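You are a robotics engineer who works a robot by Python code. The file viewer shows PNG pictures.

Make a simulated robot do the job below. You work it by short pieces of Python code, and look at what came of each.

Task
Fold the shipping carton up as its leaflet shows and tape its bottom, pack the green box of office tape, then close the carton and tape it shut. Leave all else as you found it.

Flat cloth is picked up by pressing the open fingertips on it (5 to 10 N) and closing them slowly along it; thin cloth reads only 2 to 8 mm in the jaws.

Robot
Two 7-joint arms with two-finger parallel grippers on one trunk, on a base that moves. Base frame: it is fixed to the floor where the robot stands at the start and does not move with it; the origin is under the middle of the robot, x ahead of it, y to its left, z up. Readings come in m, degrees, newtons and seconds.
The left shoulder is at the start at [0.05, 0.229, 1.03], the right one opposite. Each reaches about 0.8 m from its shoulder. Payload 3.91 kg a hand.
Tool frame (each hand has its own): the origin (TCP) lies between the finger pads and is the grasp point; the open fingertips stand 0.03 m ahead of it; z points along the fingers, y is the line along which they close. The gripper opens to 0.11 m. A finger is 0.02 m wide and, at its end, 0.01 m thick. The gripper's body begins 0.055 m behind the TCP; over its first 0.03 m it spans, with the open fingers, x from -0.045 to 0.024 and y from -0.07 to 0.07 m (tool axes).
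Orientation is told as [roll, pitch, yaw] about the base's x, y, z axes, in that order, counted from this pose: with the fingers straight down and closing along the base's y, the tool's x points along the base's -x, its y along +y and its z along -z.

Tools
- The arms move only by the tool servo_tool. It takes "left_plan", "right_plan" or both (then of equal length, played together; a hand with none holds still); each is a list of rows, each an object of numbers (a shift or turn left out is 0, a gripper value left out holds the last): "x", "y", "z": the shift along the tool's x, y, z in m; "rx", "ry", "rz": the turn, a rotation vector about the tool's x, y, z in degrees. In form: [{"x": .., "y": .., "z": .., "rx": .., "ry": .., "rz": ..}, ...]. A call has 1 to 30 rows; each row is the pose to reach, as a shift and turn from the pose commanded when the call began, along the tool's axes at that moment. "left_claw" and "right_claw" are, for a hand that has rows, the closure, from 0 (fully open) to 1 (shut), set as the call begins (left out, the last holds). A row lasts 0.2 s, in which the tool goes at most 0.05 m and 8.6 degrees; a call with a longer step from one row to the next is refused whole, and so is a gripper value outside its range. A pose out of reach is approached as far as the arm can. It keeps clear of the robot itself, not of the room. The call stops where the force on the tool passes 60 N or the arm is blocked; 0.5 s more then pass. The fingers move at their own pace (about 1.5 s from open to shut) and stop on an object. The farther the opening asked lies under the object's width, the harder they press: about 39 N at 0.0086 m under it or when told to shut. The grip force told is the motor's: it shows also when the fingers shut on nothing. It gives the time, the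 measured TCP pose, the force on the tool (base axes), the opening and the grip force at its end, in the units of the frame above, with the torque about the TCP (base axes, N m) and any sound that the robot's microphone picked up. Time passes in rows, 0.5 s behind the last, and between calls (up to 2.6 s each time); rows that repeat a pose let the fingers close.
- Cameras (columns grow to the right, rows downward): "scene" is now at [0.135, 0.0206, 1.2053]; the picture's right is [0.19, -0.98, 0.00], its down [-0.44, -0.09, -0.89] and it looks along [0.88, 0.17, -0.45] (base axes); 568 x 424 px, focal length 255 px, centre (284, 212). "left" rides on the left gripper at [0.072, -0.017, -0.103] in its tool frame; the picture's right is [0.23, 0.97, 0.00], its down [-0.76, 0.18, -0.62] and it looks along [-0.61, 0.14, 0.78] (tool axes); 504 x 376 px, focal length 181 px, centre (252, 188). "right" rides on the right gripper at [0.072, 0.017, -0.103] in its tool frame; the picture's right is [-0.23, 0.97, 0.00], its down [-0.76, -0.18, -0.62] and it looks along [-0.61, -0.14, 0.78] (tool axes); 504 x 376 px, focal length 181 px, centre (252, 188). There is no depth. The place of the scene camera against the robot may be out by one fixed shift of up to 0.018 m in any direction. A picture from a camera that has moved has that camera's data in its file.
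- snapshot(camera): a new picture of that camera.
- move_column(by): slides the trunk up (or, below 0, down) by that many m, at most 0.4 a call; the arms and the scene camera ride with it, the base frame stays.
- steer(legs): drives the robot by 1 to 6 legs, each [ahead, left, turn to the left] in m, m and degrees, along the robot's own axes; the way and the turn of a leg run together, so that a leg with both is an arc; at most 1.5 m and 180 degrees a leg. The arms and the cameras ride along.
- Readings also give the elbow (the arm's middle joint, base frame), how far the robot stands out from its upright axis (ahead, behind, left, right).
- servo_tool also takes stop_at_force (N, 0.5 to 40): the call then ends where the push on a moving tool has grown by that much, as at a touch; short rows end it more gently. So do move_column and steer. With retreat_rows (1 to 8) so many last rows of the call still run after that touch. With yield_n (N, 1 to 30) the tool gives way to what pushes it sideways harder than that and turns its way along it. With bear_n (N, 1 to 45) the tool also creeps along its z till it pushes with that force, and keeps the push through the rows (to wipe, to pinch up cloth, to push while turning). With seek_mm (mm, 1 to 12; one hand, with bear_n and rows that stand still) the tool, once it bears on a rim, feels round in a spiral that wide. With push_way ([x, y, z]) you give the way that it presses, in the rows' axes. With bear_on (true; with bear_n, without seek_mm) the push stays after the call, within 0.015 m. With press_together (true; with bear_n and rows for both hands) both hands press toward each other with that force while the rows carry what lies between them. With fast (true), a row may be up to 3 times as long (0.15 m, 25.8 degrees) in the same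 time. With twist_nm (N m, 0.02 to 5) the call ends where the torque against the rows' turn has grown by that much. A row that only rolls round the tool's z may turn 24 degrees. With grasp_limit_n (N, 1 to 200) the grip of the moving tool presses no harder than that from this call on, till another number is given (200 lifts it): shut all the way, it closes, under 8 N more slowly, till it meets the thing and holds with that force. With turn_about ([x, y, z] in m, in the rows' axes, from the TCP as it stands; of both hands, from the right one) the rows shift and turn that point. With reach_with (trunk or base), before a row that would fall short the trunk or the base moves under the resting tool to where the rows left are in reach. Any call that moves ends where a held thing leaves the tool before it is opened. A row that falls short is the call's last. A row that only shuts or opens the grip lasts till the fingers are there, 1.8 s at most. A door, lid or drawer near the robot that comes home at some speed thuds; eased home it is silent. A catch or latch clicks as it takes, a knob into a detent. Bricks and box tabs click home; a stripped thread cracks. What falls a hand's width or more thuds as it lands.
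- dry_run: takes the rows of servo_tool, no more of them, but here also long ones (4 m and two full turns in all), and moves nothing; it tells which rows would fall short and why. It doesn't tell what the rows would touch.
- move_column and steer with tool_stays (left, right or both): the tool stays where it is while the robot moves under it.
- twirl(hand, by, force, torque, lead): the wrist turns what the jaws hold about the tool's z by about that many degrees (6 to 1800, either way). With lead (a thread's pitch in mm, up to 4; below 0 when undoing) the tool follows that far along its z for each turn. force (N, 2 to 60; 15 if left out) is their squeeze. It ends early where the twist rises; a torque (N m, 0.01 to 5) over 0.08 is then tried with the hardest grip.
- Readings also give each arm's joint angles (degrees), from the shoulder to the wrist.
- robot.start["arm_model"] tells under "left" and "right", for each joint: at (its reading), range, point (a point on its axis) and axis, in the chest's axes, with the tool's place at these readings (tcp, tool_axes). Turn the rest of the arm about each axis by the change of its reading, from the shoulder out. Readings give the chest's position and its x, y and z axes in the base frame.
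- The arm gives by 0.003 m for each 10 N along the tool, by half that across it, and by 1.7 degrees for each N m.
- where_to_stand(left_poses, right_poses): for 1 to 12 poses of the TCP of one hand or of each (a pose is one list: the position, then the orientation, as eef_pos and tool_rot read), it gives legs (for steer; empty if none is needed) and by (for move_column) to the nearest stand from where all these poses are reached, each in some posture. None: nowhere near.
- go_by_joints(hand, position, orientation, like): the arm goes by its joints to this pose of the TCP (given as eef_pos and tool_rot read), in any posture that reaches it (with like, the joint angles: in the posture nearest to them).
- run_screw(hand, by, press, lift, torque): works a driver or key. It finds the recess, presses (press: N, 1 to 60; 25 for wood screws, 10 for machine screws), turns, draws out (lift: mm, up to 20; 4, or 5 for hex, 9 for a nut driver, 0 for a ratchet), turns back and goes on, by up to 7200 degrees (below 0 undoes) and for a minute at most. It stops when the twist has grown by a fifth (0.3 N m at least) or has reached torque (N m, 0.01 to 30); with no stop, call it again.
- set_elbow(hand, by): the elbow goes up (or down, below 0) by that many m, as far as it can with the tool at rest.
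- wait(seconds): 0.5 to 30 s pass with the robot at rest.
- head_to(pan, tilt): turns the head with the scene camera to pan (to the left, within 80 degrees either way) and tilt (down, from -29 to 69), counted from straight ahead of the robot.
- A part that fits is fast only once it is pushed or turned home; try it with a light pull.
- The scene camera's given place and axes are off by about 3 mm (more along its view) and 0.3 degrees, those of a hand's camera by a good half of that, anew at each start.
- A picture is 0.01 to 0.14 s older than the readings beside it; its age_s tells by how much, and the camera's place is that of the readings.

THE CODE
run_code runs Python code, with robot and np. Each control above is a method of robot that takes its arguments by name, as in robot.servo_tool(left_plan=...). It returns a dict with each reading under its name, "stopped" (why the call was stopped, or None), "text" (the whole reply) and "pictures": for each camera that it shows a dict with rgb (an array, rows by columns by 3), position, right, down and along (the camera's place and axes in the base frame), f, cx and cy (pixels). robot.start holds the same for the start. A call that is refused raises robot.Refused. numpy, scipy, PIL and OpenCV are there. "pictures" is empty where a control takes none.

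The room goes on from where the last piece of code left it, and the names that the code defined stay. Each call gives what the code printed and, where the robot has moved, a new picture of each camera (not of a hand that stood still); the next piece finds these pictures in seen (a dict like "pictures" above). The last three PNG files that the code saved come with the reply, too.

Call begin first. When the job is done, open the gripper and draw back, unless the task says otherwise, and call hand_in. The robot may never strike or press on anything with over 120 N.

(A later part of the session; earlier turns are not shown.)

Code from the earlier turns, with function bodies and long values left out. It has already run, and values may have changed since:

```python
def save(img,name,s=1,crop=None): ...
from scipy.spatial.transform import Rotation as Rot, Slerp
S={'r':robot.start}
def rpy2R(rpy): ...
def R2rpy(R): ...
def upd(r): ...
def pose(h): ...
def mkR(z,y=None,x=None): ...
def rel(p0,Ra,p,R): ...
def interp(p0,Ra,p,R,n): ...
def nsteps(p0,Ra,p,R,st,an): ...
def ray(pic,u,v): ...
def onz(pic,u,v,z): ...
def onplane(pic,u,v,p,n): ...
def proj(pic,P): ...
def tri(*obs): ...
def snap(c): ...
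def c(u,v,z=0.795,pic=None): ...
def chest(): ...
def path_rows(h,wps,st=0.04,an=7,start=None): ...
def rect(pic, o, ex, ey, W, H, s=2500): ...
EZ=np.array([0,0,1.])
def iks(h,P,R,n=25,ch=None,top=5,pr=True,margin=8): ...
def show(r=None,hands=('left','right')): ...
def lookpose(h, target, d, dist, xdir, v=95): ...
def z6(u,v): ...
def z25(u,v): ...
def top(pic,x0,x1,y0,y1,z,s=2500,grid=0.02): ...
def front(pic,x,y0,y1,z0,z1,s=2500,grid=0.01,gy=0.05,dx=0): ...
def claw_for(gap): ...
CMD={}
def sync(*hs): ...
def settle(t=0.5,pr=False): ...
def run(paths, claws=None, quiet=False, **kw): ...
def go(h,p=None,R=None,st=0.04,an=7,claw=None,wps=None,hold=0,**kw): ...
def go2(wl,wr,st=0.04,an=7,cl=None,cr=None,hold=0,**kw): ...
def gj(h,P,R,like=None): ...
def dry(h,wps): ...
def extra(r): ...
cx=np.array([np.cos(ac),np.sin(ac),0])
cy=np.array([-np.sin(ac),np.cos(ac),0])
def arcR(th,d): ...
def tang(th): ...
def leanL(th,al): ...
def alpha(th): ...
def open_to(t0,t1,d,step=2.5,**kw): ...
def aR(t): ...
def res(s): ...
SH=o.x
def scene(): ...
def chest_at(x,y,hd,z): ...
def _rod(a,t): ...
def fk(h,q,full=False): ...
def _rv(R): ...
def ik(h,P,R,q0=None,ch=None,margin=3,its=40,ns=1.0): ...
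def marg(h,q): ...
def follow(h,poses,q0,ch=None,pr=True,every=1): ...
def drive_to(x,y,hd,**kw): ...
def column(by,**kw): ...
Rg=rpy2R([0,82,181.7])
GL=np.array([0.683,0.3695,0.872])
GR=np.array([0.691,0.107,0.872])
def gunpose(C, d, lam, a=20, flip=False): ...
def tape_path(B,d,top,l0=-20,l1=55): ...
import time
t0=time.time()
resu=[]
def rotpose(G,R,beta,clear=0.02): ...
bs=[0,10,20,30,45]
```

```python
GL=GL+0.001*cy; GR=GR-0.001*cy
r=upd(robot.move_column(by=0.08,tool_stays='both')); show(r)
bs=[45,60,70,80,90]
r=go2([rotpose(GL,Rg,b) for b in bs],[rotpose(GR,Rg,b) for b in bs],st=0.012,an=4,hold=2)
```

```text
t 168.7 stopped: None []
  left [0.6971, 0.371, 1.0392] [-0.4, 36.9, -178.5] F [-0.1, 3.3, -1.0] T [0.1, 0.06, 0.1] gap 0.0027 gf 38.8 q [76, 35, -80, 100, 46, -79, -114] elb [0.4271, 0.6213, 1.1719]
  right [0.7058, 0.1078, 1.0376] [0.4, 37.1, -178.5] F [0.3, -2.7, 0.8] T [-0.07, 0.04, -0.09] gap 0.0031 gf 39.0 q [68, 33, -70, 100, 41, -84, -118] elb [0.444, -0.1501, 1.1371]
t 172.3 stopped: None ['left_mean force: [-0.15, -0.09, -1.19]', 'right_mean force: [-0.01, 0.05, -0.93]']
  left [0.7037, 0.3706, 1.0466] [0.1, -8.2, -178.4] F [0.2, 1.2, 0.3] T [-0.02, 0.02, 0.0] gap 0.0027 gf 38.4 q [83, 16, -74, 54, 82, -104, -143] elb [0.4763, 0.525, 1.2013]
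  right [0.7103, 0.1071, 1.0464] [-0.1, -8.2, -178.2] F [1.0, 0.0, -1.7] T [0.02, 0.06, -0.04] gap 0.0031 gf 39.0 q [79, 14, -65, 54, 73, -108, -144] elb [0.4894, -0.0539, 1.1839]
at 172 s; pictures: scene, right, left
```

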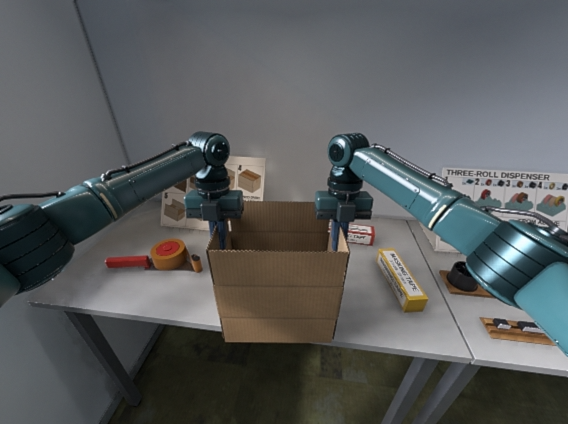

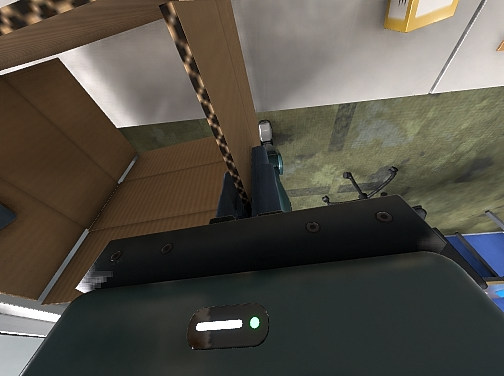

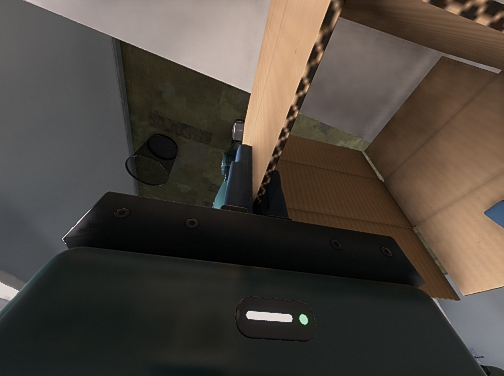

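```python
drive_to(0.222,0.278,-6.8)
show()
pl,Rl_=CMD['left']; pr_,Rr_=CMD['right']
r=go2([(pl-[0,0,0.028],Rl_)],[(pr_-[0,0,0.028],Rr_)],st=0.002,stop_at_force=2.5)
```

```text
base [0.2223, 0.2777, -7.0] [0.2223, 0.2784, 1.2311] None []
t 174.3 stopped: None ['left_mean force: [0.07, -0.03, -0.91]', 'right_mean force: [-0.01, 0.18, -0.57]']
  left [0.8104, 0.3415, 1.047] [0.0, -8.2, 173.0] F [-0.3, -0.6, -0.7] T [0.01, 0.0, 0.03] gap 0.0027 gf 39.0 q [83, 16, -74, 54, 82, -104, -143] elb [0.6069, 0.5277, 1.2021]
  right [0.7783, 0.0786, 1.0464] [-0.1, -8.1, 173.2] F [-0.5, -0.2, -1.2] T [0.01, -0.02, -0.03] gap 0.0031 gf 39.3 q [79, 14, -65, 54, 73, -108, -144] elb [0.5347, -0.0495, 1.1826]
t 177.4 stopped: stopped in row 13 (right hand): the force on the tool changed by as much as was asked; the commanded pose now lies on the row's line, as far along as the tool got []
  left [0.811, 0.3415, 1.0264] [0.0, -8.1, 173.0] F [-0.6, 0.1, -0.7] T [-0.01, -0.07, 0.05] gap 0.0027 gf 39.1 q [82, 16, -75, 53, 80, -102, -143] elb [0.6054, 0.5303, 1.1929]
  right [0.7797, 0.0784, 1.0257] [0.0, -8.0, 173.2] F [-0.4, 0.0, 0.5] T [0.02, -0.06, 0.01] gap 0.0031 gf 39.0 q [78, 14, -66, 53, 72, -106, -144] elb [0.5355, -0.05, 1.1757]
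at 177 s; pictures: scene, right, left
```

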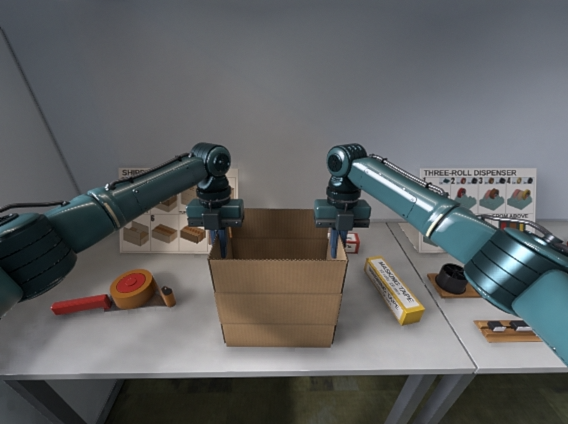

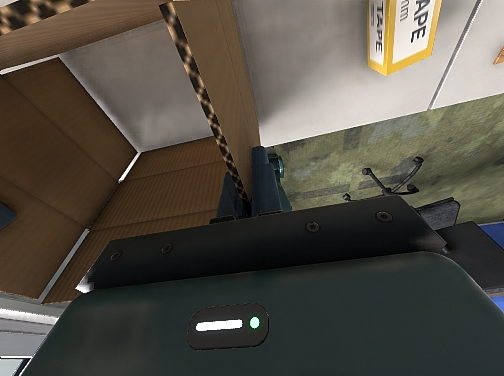

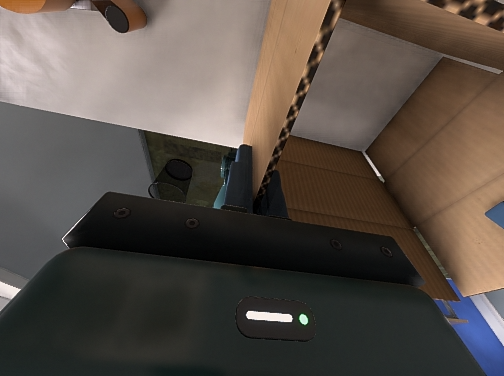

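```python
a=np.radians(-7.0); EX=np.array([np.cos(a),np.sin(a),0]); EY=np.array([-np.sin(a),np.cos(a),0])
HL=CMD['left'][0].copy(); HR=CMD['right'][0].copy(); HL[2]=HR[2]=0.968
BC=(HL+HR)/2; print(BC,np.linalg.norm(HL-HR))
Rd=rpy2R([0,0,173])
r=go('left',claw=claw_for(0.03),hold=3,quiet=True)
r=go('left',wps=[(HL+[0,0,0.135],CMD['left'][1]),(HL+0.022*EY-0.012*EX+[0,0,0.135],Rd)],st=0.02,quiet=True)
r=go('left',claw=1,hold=3,quiet=True)
def flap_tip(H,inw,psi,r=0.06):
    t=np.radians(min(psi,90)); s=r*np.sin(t)-0.003*np.cos(t)-0.010; z=r*np.cos(t)+0.003*np.sin(t)
    if psi>90: z=0.003-(r-0.02)*np.tan(np.radians(psi-90))
    return H+inw*s+[0,0,z+0.03]
r=go('left',HL+0.022*EY-0.012*EX+[0,0,0.09],Rd,st=0.015,quiet=True)
r=go('left',wps=[(flap_tip(HL-0.012*EX,-EY,p),Rd) for p in range(0,91,10)],st=0.006,hold=3)
```

```text
[0.7954 0.21   0.968 ] 0.26495527924538514
t 187.9 stopped: None ['left_mean force: [0.54, 1.11, 3.97]', 'right_mean force: [-0.29, -2.39, -0.13]']
  left [0.7906, 0.2932, 1.0028] [0.1, 0.3, 173.0] F [1.3, 0.6, 3.6] T [0.02, 0.0, 0.01] gap 0.0001 gf 30.2 q [80, 16, -80, 65, 78, -92, -131] elb [0.6058, 0.5296, 1.1845]
   off cmd left [-2.4 -0.1  1.8]
at 188 s; pictures: scene, left
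```

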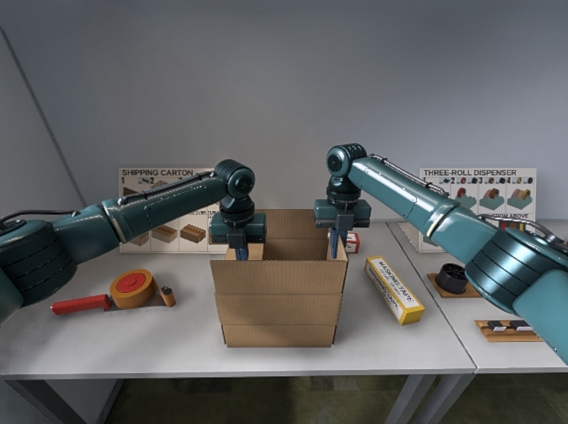

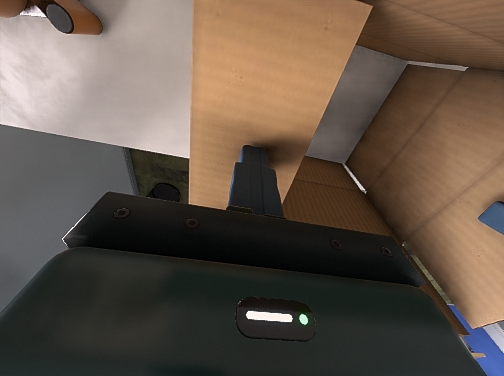

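```python
def mf(h):
    l=[l for l in S['r']['text'].split('\n') if l.startswith(h+'_mean force')]
    return np.array(eval(l[0].split(':')[1])) if l else np.array(S['r'][h+'_contact_force'])
for p in (98,106,114,122):
    r=go('left',flap_tip(HL-0.012*EX,-EY,p),Rd,st=0.003,hold=3,quiet=True); print(p,mf('left'),mf('right'),pose('left')[0])
    if mf('left')[2]>10: break
save(snap('left'),'a.png',1.5)
r=go('left',flap_tip(HL-0.012*EX,-EY,90)+[0,0,0.06],Rd,st=0.008,hold=2)
```

```text
98 [-0.14 -1.06  4.68] [-0.43 -1.18  0.22] [0.7918 0.2936 0.9983]
106 [-0.47  0.39  4.89] [ 0.16 -1.95 -0.12] [0.7913 0.2925 0.9922]
114 [-0.27  2.93  5.61] [-0.28 -2.15 -0.82] [0.7917 0.294  0.9872]
122 [-0.35  2.06  6.23] [-0.21 -2.26 -1.22] [0.7911 0.2925 0.9797]
t 195.6 stopped: None ['left_mean force: [-0.17, 0.06, 0.41]', 'right_mean force: [0.13, -0.23, -0.48]']
  left [0.7908, 0.2926, 1.0603] [0.0, 0.1, 173.2] F [0.0, 0.5, 0.1] T [0.03, 0.0, 0.01] gap 0.0001 gf 31.0 q [85, 16, -77, 66, 80, -99, -131] elb [0.6091, 0.5268, 1.2073]
   off cmd left [-2.2 -0.7 -0.7]
at 196 s; pictures: scene, left, a.png
```

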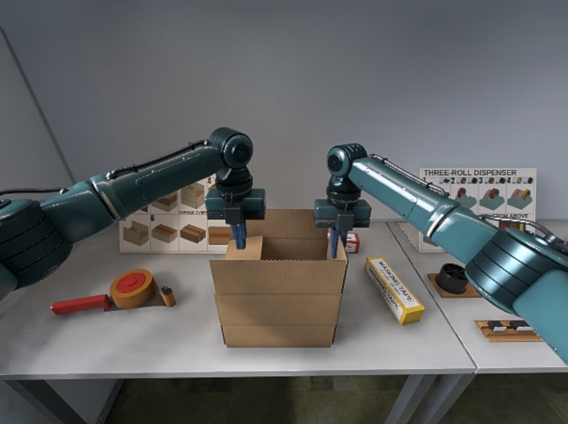

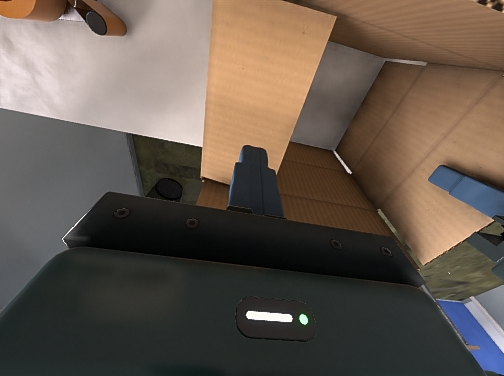

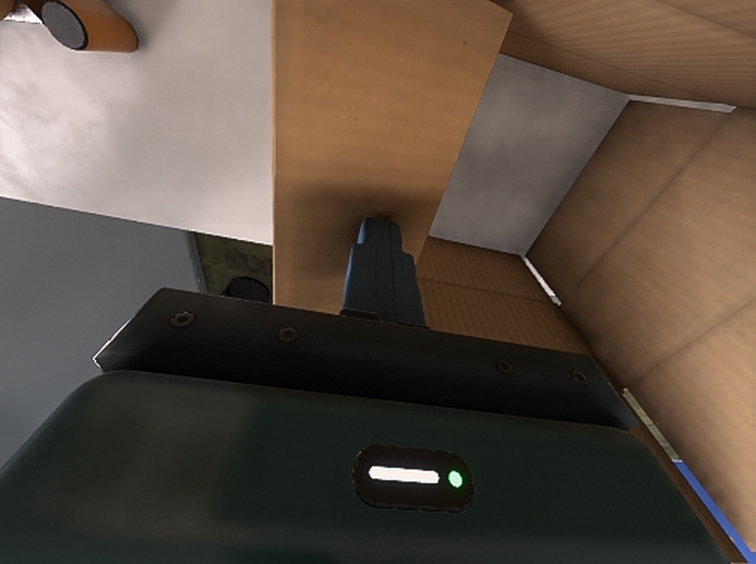

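```python
def sc(pic=None):
    p=dict(pic or seen['scene']); p['position']=np.array(p['position'])+SH; return p
def bf(P): d=np.array(P)-BC; return np.array([d@EX,d@EY,P[2]])
sL=seen['left']; sS=sc()
save(sS,'a.png',5,(190,190,370,360))
P,e=tri((sL,336,15),(sS,262,236.5)); print(bf(P),e)
```

```text
[0.0883 0.0448 0.9841] [array([ 0.1, -0. ]), array([-0.,  0.])]
at 196 s; pictures: a.png
```

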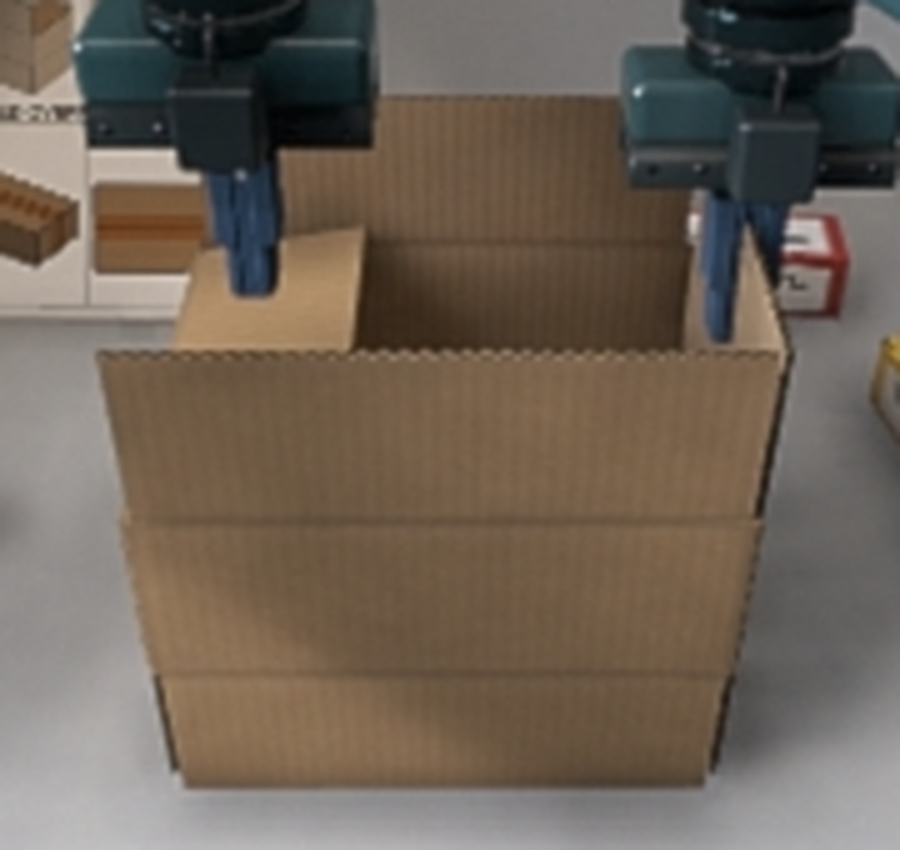

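```python
r=go('left',flap_tip(HL-0.012*EX,-EY,90),Rd,st=0.012,quiet=True)
r=go('left',flap_tip(HL-0.012*EX,-EY,130),Rd,st=0.004,hold=3); 
r=go('left',flap_tip(HL-0.012*EX,-EY,90)+[0,0,0.06],Rd,st=0.01,hold=2,quiet=True)
sL=snap('left'); save(sL,'a.png',1.5); sS=scene()
Rn=rpy2R([0,0,263])
PN=BC-0.089*EX+0.085*EY
r=go('left',wps=[(CMD['left'][0]+[0,0,0.06],Rd),(PN+[0,0,0.15],rpy2R([0,0,220])),(PN+[0,0,0.14],Rn)],claw=claw_for(0.04))
```

```text
t 199.8 stopped: None ['left_mean force: [-0.12, 0.89, 6.41]', 'right_mean force: [-0.25, -0.73, -0.6]']
  left [0.7914, 0.2934, 0.9722] [-0.1, 0.2, 173.3] F [0.2, 1.5, 7.2] T [0.1, 0.0, -0.02] gap 0.0001 gf 30.6 q [78, 15, -81, 64, 76, -90, -132] elb [0.6036, 0.5282, 1.1669]
   off cmd left [-1.6  0.1  4.8]
t 205.9 stopped: None []
  left [0.7166, 0.3042, 1.1081] [0.3, -0.2, -96.7] F [0.1, 0.5, -0.2] T [0.0, 0.0, 0.05] gap 0.04 gf 0.1 q [90, 25, -80, 89, 90, -100, -26] elb [0.5952, 0.5763, 1.243]
at 206 s; pictures: scene, left, a.png
```

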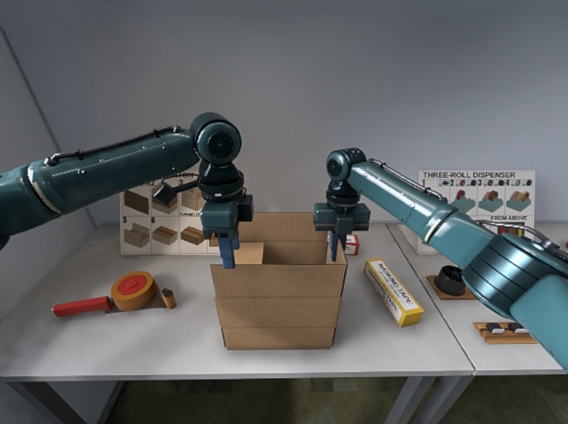

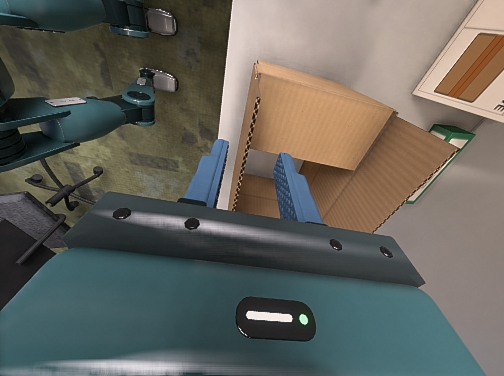

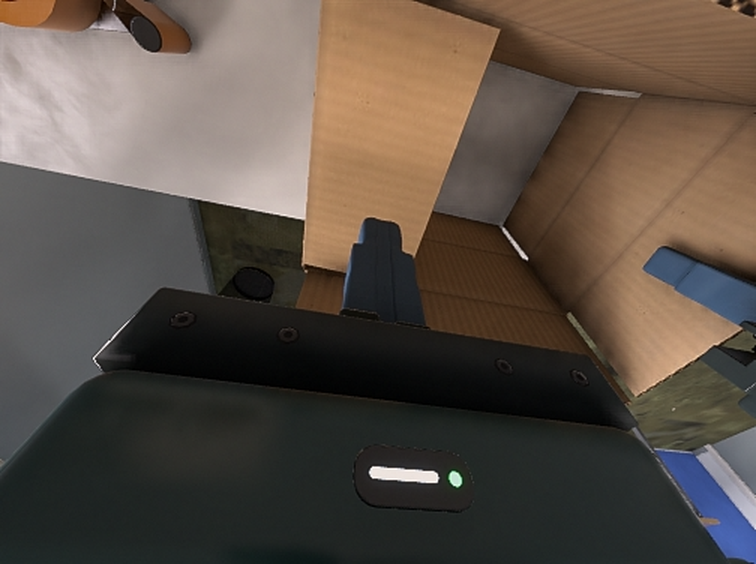

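```python
sL=seen['left']
e1=onz(sL,258,98,1.063); e2=onz(sL,235,207,1.063); print(bf(e1),bf(e2))
xo=(bf(e1)[0]+bf(e2)[0])/2
PN=BC+xo*EX+0.085*EY
r=go('left',PN+[0,0,0.068],Rn,st=0.015,hold=1,quiet=True)
r=go('left',claw=1,hold=5)
r=go('right',claw=claw_for(0.03),hold=3,quiet=True)
r=go('right',wps=[(HR+[0,0,0.135],CMD['right'][1]),(HR-0.022*EY-0.012*EX+[0,0,0.135],Rd)],st=0.02,quiet=True)
r=go('right',claw=1,hold=3,quiet=True)
r=go('right',HR-0.022*EY-0.012*EX+[0,0,0.09],Rd,st=0.015,quiet=True)
r=go('right',wps=[(flap_tip(HR-0.012*EX,EY,p),Rd) for p in range(0,91,10)],st=0.006,hold=3)
```

```text
[-0.0959  0.1286  1.063 ] [-0.0926  0.0128  1.063 ]
t 209.4 stopped: None ['left_mean force: [0.99, -0.11, -0.04]', 'right_mean force: [-0.84, -0.08, -0.16]']
  left [0.71, 0.3069, 1.0354] [0.3, -0.2, -96.4] F [1.0, 0.5, 0.2] T [-0.03, -0.03, 0.28] gap 0.003 gf 39.2 q [83, 26, -83, 92, 84, -94, -25] elb [0.5938, 0.585, 1.207]
   off cmd left [-2.2  1.1 -0.6]
t 219.4 stopped: None ['left_mean force: [0.98, 0.29, -0.21]', 'right_mean force: [-0.01, 1.22, 3.76]']
  right [0.7725, 0.1317, 1.0046] [-0.5, 0.1, 173.0] F [0.6, 1.5, 3.9] T [0.08, 0.0, -0.05] gap 0.0003 gf 30.4 q [78, 15, -76, 64, 75, -94, -132] elb [0.5333, -0.0503, 1.1776]
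   off cmd right [-1.4  2.2  3.6]
at 219 s; pictures: scene, right, left
```

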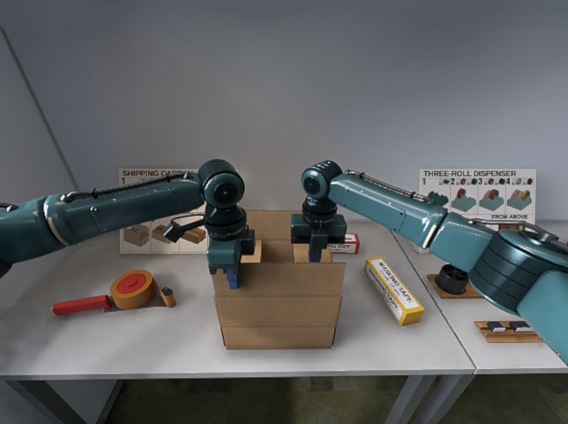

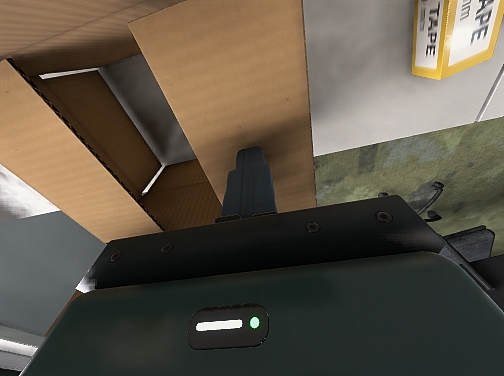

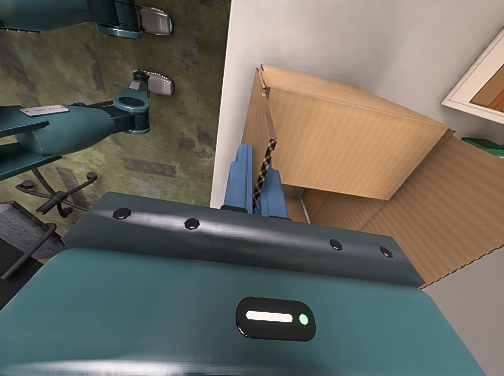

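```python
for p in (105,118,129):
    r=go('right',flap_tip(HR-0.012*EX,EY,p),Rd,st=0.004,hold=3,quiet=True); print(p,mf('left'),mf('right'),pose('right')[0])
    if mf('right')[2]>10: break
r=go('right',flap_tip(HR-0.012*EX,EY,90)+[0,0,0.06],Rd,st=0.01,hold=2,quiet=True)
r=go('right',CMD['right'][0]+[0,0,0.08]+0.02*EY,Rd,st=0.02,hold=2)
save(scene(),'a.png',5,(190,170,380,360))
```

```text
105 [ 1.04 -0.13 -0.25] [-1.76  1.5   4.91] [0.7737 0.1331 0.9923]
118 [0.88 1.64 0.16] [-1.26 -1.89  6.55] [0.7737 0.1305 0.9828]
129 [1.39 1.31 0.25] [-0.56 -1.02  7.45] [0.774  0.1303 0.9726]
t 227.3 stopped: None ['left_mean force: [-0.4, 0.15, 0.14]', 'right_mean force: [0.22, -0.28, 0.33]']
  right [0.775, 0.1521, 1.1415] [-0.2, -0.1, 172.9] F [0.6, 0.5, -0.1] T [0.0, 0.02, -0.01] gap 0.0003 gf 30.0 q [91, 10, -71, 59, 81, -107, -131] elb [0.5461, -0.0239, 1.248]
   off cmd right [-1.3  2.8  0.5]
at 227 s; pictures: scene, right, a.png
```

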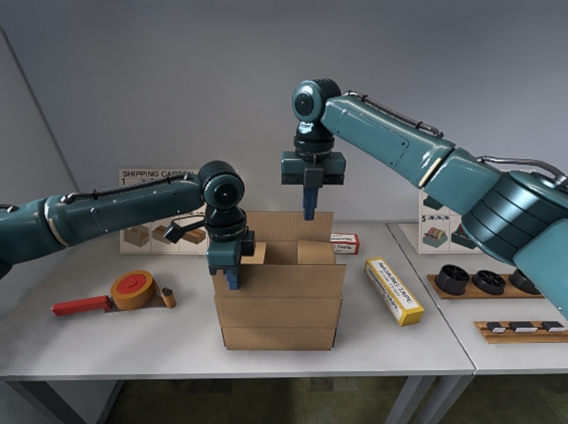

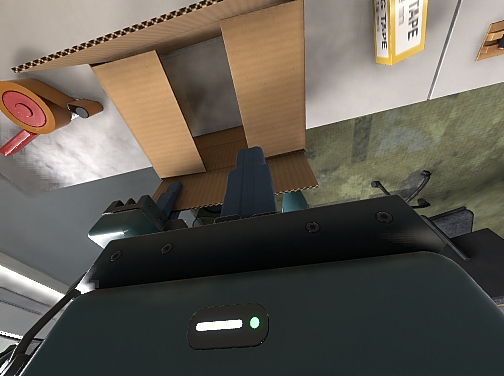

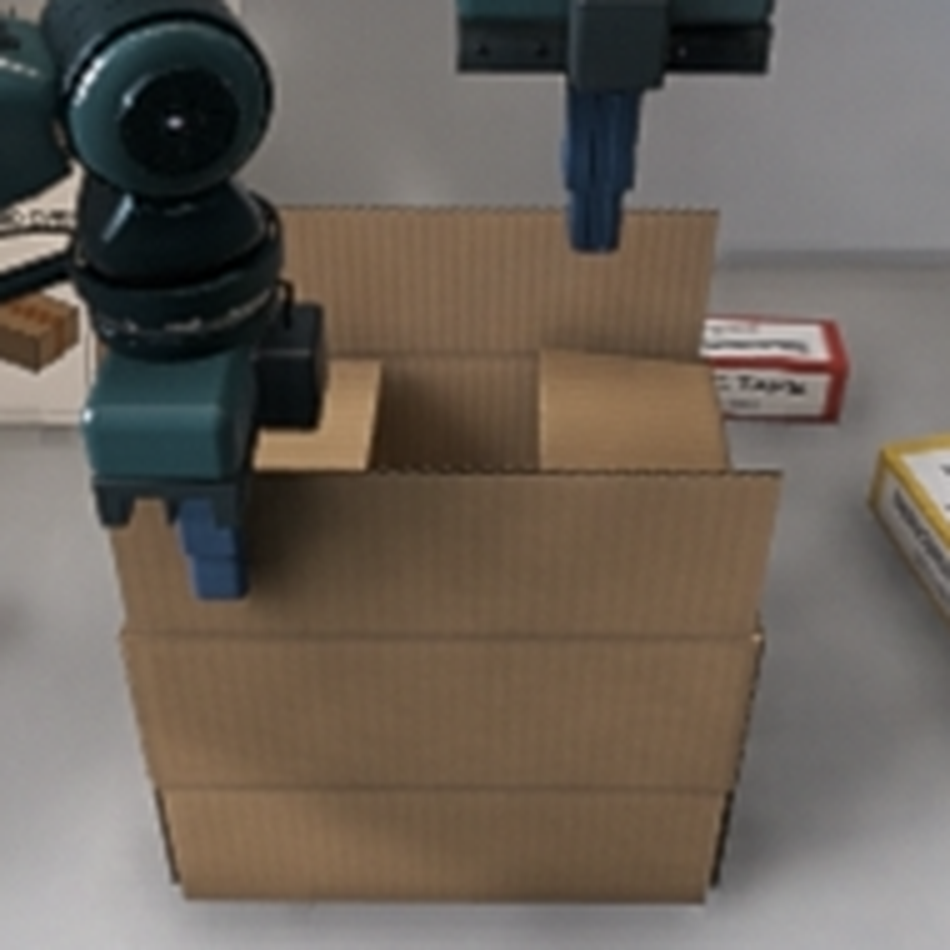

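```python
sR=seen['right']; sS=sc()
print('far top L',bf(onz(sR,14,69,1.063)),'far top',bf(onz(sR,218,2,1.063)),'near top R',bf(onz(sR,318,186,1.063)))
P,e=tri((sR,318,186),(sS,190+781/5,170+472/5)); print('near top R',bf(P),e)
P,e=tri((sR,153,50),(sS,190+381/5,170+362/5)); print('L flap far corner',bf(P),e)
P,e=tri((sR,219,21),(sS,190+541/5,170+351/5)); print('R flap far corner',bf(P),e)
print('bottom',bf(onz(sS,190+184/5,170+897/5,0.78)),bf(onz(sS,190+704/5,170+904/5,0.78)))
def leanR(side,al):  # side +1: leans left, camera left; -1: leans right, camera right
    a=np.radians(al); z=-np.cos(a)*EZ-side*np.sin(a)*EY; return mkR(z,x=side*EY)
def long_tip(side_x,side_y,psi,R,r=0.068,y=0.02,hz=0.972,xc=0.0,hw=0.0895):
    t=np.radians(psi); s=r*np.sin(t)-0.003*np.cos(t)-0.010; z=r*np.cos(t)+0.003*np.sin(t)
    Q=BC+EX*(xc+side_x*(hw-s))+side_y*y*EY; Q[2]=hz+z
    return Q-0.03*R[:,2]-0.008*R[:,0],R
RL30,RR30=leanR(1,30),leanR(-1,30)
dry('right',[(CMD['right'][0]-0.05*EY,rpy2R([0,0,120]))]+[long_tip(1,-1,p,RR30) for p in (-15,45,90)])
```

```text
far top L [0.0885 0.1201 1.063 ] far top [ 0.0868 -0.0595  1.063 ] near top R [-0.0963 -0.1263  1.063 ]
near top R [-0.095  -0.1274  1.0651] [array([1.4, 0. ]), array([-0.8,  0.2])]
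L flap far corner [0.0795 0.035  0.9776] [array([1.5, 0. ]), array([-0.5, -0.3])]
R flap far corner [ 0.0854 -0.0488  0.9799] [array([ 1.6, -0.1]), array([-0.6, -0.1])]
bottom [-0.0932  0.1274  0.78  ] [-0.0963 -0.128   0.78  ]
right hand would fall short: row 2, 3 (row 2: the arm is stretched; short by 0.073 m and 20.0 degrees; another posture of the arm reaches the last pose; with reach_with the robot looks for a place from which the rows are in reach)
at 227 s; pictures: scene
```

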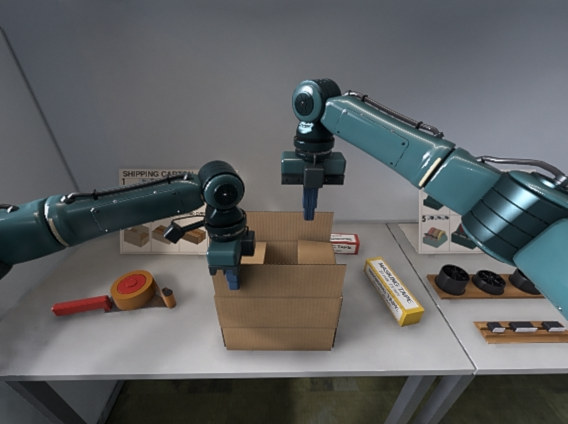

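```python
BC=BC-0.004*EX
r=go('left',claw=claw_for(0.03),hold=3,quiet=True)
r=go('left',CMD['left'][0]+[0,0,0.10],st=0.02,quiet=True)
r=go2([(BC-0.16*EX+0.12*EY+[0,0,0.17],leanR(1,15))],[(BC-0.03*EX-0.13*EY+[0,0,0.17],rpy2R([0,0,110]))],cl=1)
x0,y0,h0=S['r']['robot x, y, heading']
drive_to(x0+0.10*EX[0],y0+0.10*EX[1],-7)
up=np.array([0,0,0.07])
def lt(sx,sy,p,R,dz=0,**k):
    P,R=long_tip(sx,sy,p,R,hw=0.088,**k); return P+[0,0,dz],R
dry('right',[lt(1,-1,-15,RR30,0.07)]+[lt(1,-1,p,RR30) for p in (-15,45,90)])
dry('left',[lt(-1,1,-15,RL30,0.07)]+[lt(-1,1,p,RL30) for p in (-15,45,90)])
```

```text
t 232.9 stopped: None []
  left [0.6461, 0.3487, 1.1387] [0.2, -14.9, -96.7] F [1.0, 0.0, -0.4] T [-0.03, 0.01, -0.02] gap 0.0 gf 30.8 q [88, 43, -70, 111, 101, -94, -20] elb [0.5564, 0.6688, 1.2307]
  right [0.7454, 0.0871, 1.1381] [0.1, -0.3, 110.1] F [-0.2, -0.3, -0.9] T [-0.02, 0.04, 0.01] gap 0.0003 gf 30.6 q [94, 24, -78, 73, 90, -104, -68] elb [0.5178, -0.0969, 1.2534]
   off cmd right [-0.4  2.   0.1]
base [0.3189, 0.2664, -6.8] [0.3203, 0.2658, 1.2281] None []
every row is in reach
every row is in reach
at 235 s; pictures: scene, right, left
```

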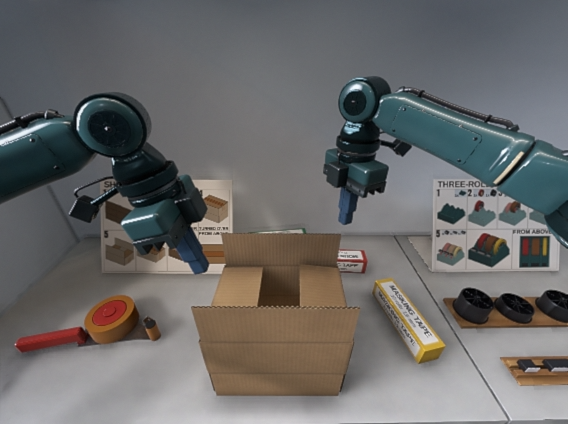

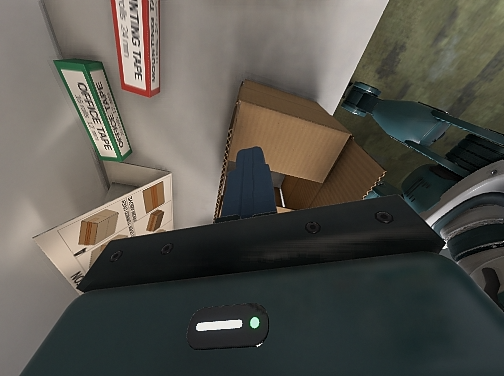

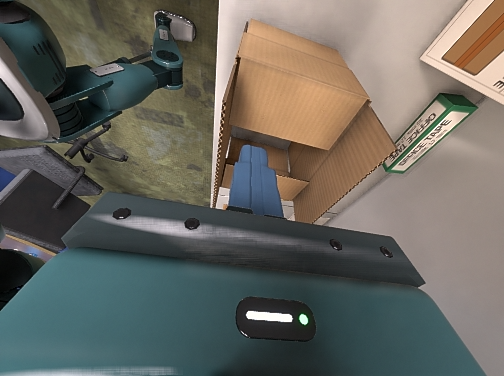

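```python
r=go2([lt(-1,1,-15,RL30,0.07),lt(-1,1,-15,RL30)],[lt(1,-1,-15,RR30,0.07),lt(1,-1,-15,RR30)],st=0.025,quiet=True)
ps=range(-10,51,10)
r=go2([lt(-1,1,p,RL30) for p in ps],[lt(1,-1,p,RR30) for p in ps],st=0.005,hold=3)
```

```text
t 241.9 stopped: None ['left_mean force: [-5.7, -0.64, 3.12]', 'right_mean force: [5.3, 0.29, 3.04]']
  left [0.745, 0.2435, 1.049] [-0.4, -30.0, -96.9] F [-6.1, -1.7, 2.7] T [-0.06, 0.16, -0.05] gap 0.0 gf 29.9 q [74, 36, -73, 108, 91, -72, -21] elb [0.6696, 0.6226, 1.1596]
  right [0.8358, 0.1771, 1.0522] [-1.0, -30.1, 83.4] F [5.1, -0.7, 4.6] T [0.06, -0.14, -0.03] gap 0.0003 gf 30.3 q [75, 26, -70, 83, 92, -77, -37] elb [0.608, -0.118, 1.1617]
   off cmd left [-2.3 -0.6  1. ]
   off cmd right [0.4 0.4 4.2]
at 242 s; pictures: scene, right, left
```

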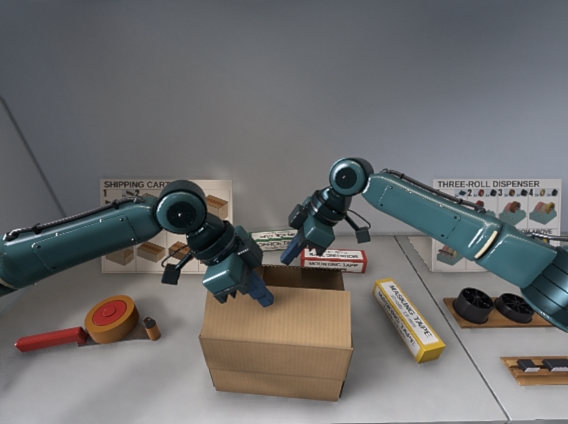

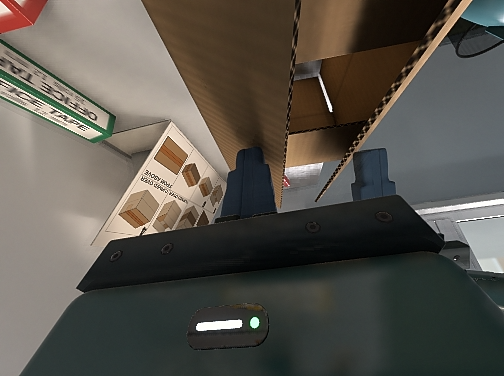

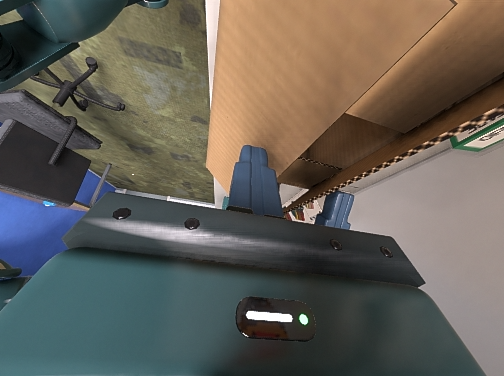

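```python
ps=(60,70,80)
r=go2([lt(-1,1,p,RL30) for p in ps],[lt(1,-1,p,RR30) for p in ps],st=0.005,hold=3)
for p,dz in((90,0),(90,-0.004),(90,-0.008)):
    r=go2([lt(-1,1,p,RL30,dz)],[lt(1,-1,p,RR30,dz)],st=0.003,hold=3)
    if max(mf('left')[2],mf('right')[2])>11: break
save(scene(),'a.png',5,(180,230,380,420))
```

```text
t 244.4 stopped: None ['left_mean force: [-5.12, -0.7, 3.98]', 'right_mean force: [4.59, 1.77, 4.19]']
  left [0.7616, 0.2427, 1.0189] [-0.3, -30.1, -97.0] F [-5.5, -1.0, 3.7] T [-0.05, 0.13, -0.04] gap 0.0 gf 30.6 q [71, 35, -75, 104, 89, -70, -25] elb [0.6696, 0.6158, 1.1495]
  right [0.8185, 0.1802, 1.0223] [-0.9, -30.3, 83.4] F [4.4, 1.8, 3.8] T [0.09, -0.12, -0.03] gap 0.0003 gf 29.8 q [72, 28, -72, 87, 90, -73, -36] elb [0.5991, -0.1275, 1.1487]
   off cmd left [-1.9  0.6  2.2]
   off cmd right [-0.8  1.5  5.6]
t 245.9 stopped: None ['left_mean force: [-2.94, 0.2, 5.06]', 'right_mean force: [1.99, 0.27, 4.67]']
  left [0.7637, 0.243, 1.0077] [-0.2, -30.2, -96.9] F [-3.2, 0.0, 4.6] T [-0.01, 0.07, -0.07] gap 0.0 gf 30.2 q [70, 35, -76, 103, 88, -68, -26] elb [0.6704, 0.6163, 1.1467]
  right [0.8182, 0.18, 1.0094] [-0.7, -30.2, 83.3] F [2.7, -1.1, 4.0] T [0.08, -0.04, 0.0] gap 0.0003 gf 30.6 q [71, 28, -73, 87, 90, -72, -36] elb [0.5939, -0.1254, 1.1414]
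   off cmd left [-1.3  1.   2.7]
   off cmd right [0.5 1.1 4.4]
t 247.0 stopped: None ['left_mean force: [-2.65, -0.72, 7.3]', 'right_mean force: [3.0, 0.14, 4.56]']
  left [0.7639, 0.2412, 1.0035] [-0.1, -30.4, -97.0] F [-3.0, -0.5, 6.8] T [-0.09, 0.07, -0.01] gap 0.0 gf 30.2 q [70, 35, -76, 103, 88, -68, -26] elb [0.6697, 0.619, 1.1416]
  right [0.8174, 0.1803, 1.006] [-0.8, -30.4, 83.5] F [2.5, 1.0, 4.4] T [0.08, -0.07, -0.02] gap 0.0003 gf 30.0 q [70, 28, -73, 87, 89, -71, -36] elb [0.5957, -0.1288, 1.1395]
   off cmd left [-1.1 -0.8  2.5]
   off cmd right [-0.3  1.4  5. ]
t 248.1 stopped: None ['left_mean force: [-3.68, 0.57, 13.93]', 'right_mean force: [2.85, -0.03, 8.33]']
  left [0.7642, 0.2413, 1.0033] [0.1, -30.5, -97.1] F [-4.8, 0.9, 13.1] T [-0.08, 0.15, -0.04] gap 0.0 gf 30.4 q [70, 35, -76, 103, 88, -68, -27] elb [0.6658, 0.616, 1.1452]
  right [0.8179, 0.1799, 1.0043] [-1.1, -30.4, 83.6] F [3.3, 0.4, 8.6] T [0.05, -0.08, -0.06] gap 0.0003 gf 30.1 q [70, 28, -73, 87, 89, -71, -37] elb [0.5916, -0.1281, 1.1405]
   off cmd left [-0.8 -0.7  6.3]
   off cmd right [0.2 1.  7.3]
at 248 s; pictures: scene, right, left, a.png
```

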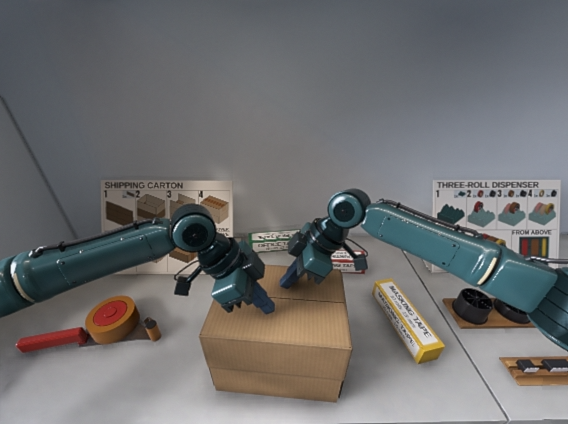

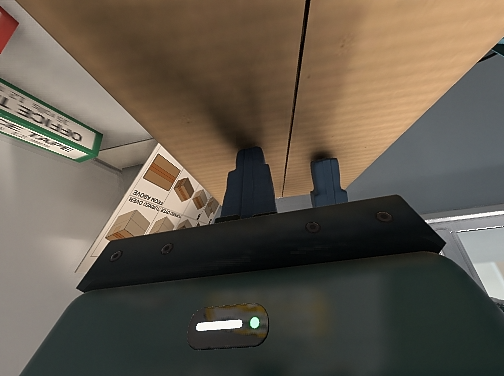

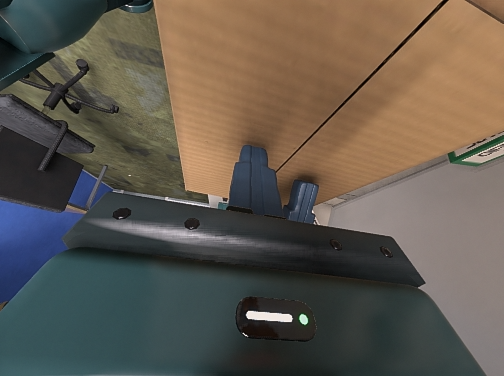

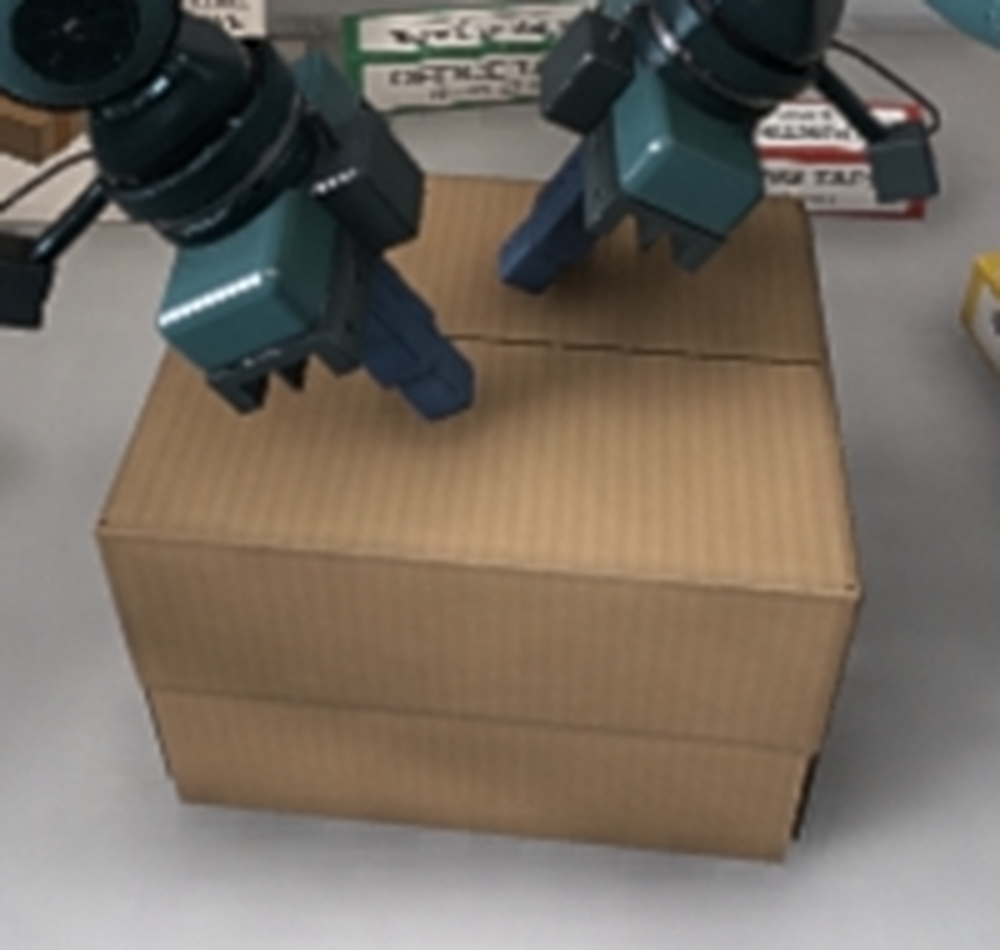

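```python
r=go2([lt(-1,1,90,RL30,0.002)],[lt(1,-1,90,RR30,0.000)],st=0.003,hold=3)
for t in (3,10,15):
    r=settle(t); print(mf('left'),mf('right'))
for p in (75,60,45,30):
    r=go2([lt(-1,1,p,RL30)],[lt(1,-1,p,RR30)],st=0.005,hold=3,quiet=True); print(p,mf('left'),mf('right'))
r=go2([lt(-1,1,20,RL30,0.05)],[lt(1,-1,20,RR30,0.05)],st=0.01,hold=3,quiet=True)
save(scene(),'a.png',5,(180,230,380,420))
```

```text
t 249.6 stopped: None ['left_mean force: [-1.63, -0.45, 2.78]', 'right_mean force: [1.73, 0.17, 2.48]']
  left [0.7657, 0.2435, 1.0081] [0.0, -30.0, -96.9] F [-1.2, -1.3, 2.1] T [-0.04, 0.02, -0.01] gap 0.0 gf 30.4 q [70, 35, -76, 103, 88, -69, -26] elb [0.6664, 0.6171, 1.1453]
  right [0.8167, 0.1801, 1.0083] [-0.5, -30.0, 83.3] F [0.6, -0.7, 2.7] T [-0.01, -0.05, -0.02] gap 0.0003 gf 31.0 q [71, 28, -73, 88, 89, -72, -36] elb [0.5907, -0.1255, 1.1416]
   off cmd left [0.7 1.5 1.1]
   off cmd right [-1.   1.2  3.3]
[-0.87 -0.24  2.7 ] [ 1.13 -0.46  2.82]
[-0.77 -0.09  2.68] [ 1.02 -0.59  2.95]
[-0.76 -0.03  2.69] [ 0.93 -0.56  2.88]
75 [0.34 0.06 1.14] [-0.07  0.35  0.69]
60 [-0.06 -0.2   0.2 ] [0.23 0.02 0.15]
45 [ 0.1  -0.29  0.19] [ 0.4  -0.28 -0.08]
30 [-0.05  0.19 -0.05] [-0.03  0.02 -0.05]
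at 286 s; pictures: scene, right, left, a.png
```

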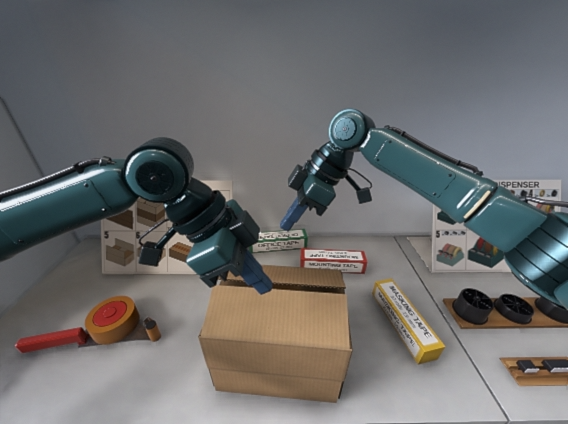

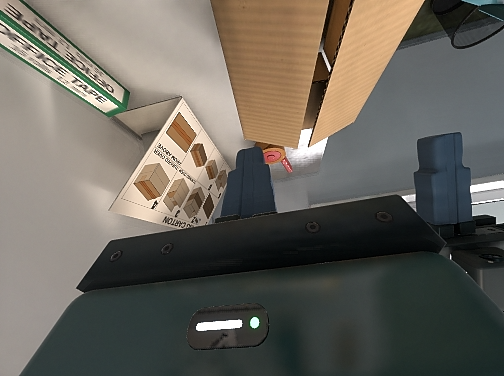

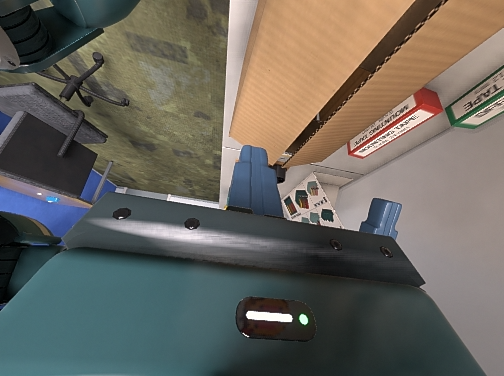

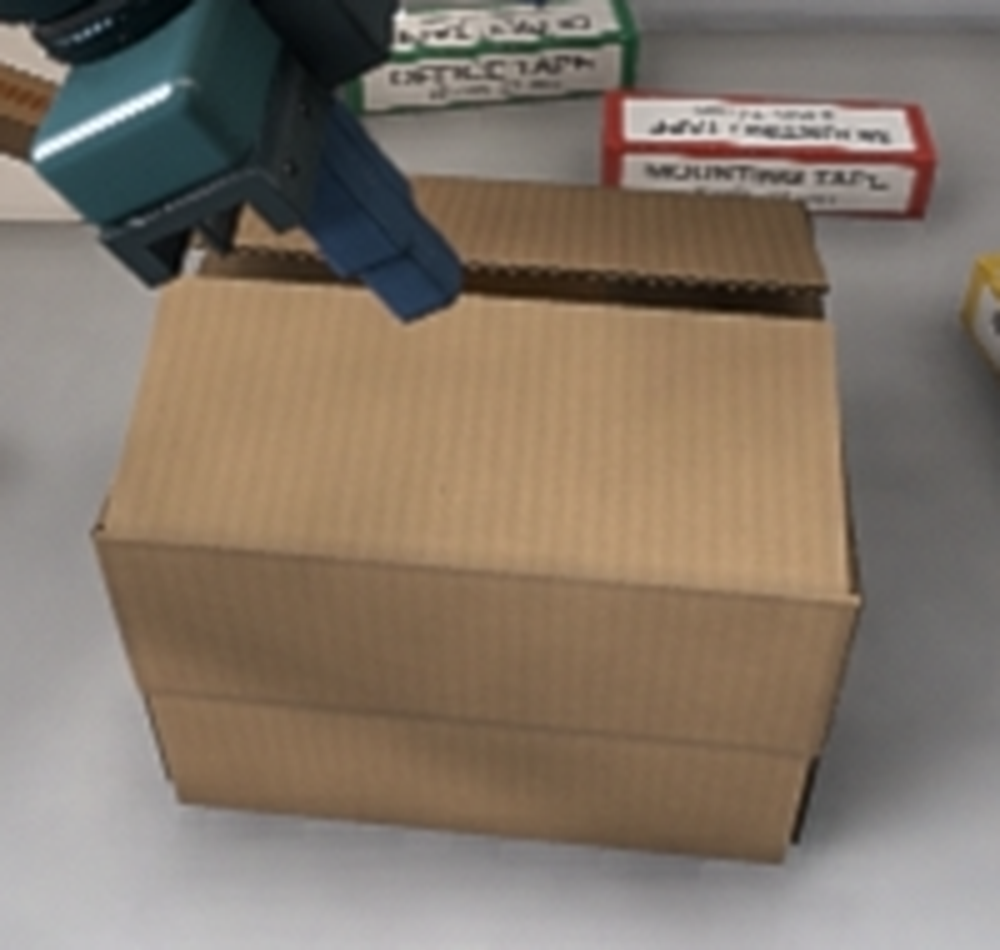

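```python
GUN0=dict(end=np.array([0.861,0.803,0.811]),head=-83.6)
def gun_axes(hd): a=np.radians(hd); u=np.array([np.cos(a),np.sin(a),0]); return u,np.cross(EZ,u)
u0,v0=gun_axes(-83.6)
r=go2([([0.72,0.45,1.15],leanR(1,15))],[([0.76,-0.02,1.17],leanR(-1,20))])
Rt=mkR(-EZ,y=v0); print(R2rpy(Rt))
Pt=GUN0['end']+0.103*u0
r=go('left',wps=[([0.78,0.60,1.08],Rt),(Pt+[0,0,0.10],Rt)],claw=claw_for(0.05),hold=2)
g7=snap('left'); save(top(g7,0.8,1.0,0.56,0.86,0.829,3000),'a.png')
```

```text
t 287.2 stopped: None []
  left [0.7209, 0.4536, 1.1505] [0.1, -15.2, -97.1] F [0.5, -0.5, 0.1] T [0.01, 0.0, -0.01] gap 0.0 gf 30.1 q [84, 65, -63, 119, 108, -98, -33] elb [0.5787, 0.7412, 1.2269]
  right [0.7574, -0.0164, 1.1703] [-0.2, -19.9, 83.1] F [0.1, 0.7, -0.1] T [-0.01, 0.0, 0.04] gap 0.0003 gf 29.9 q [86, 52, -63, 96, 104, -100, -43] elb [0.5156, -0.2267, 1.2229]
   off cmd left [0.9 3.6 0.5]
   off cmd right [-2.6  3.6  0.3]
[  0.    0.  -83.6]
t 290.0 stopped: None ['left_mean force: [0.52, 0.6, -0.38]', 'right_mean force: [0.17, -0.15, -0.28]']
  left [0.8724, 0.7011, 0.9112] [0.0, 0.3, -83.6] F [-0.3, 0.6, 0.4] T [0.01, -0.01, 0.01] gap 0.0494 gf 0.1 q [65, 62, -76, 66, 83, -78, -74] elb [0.581, 0.7337, 1.1672]
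at 290 s; pictures: scene, right, left, a.png
```

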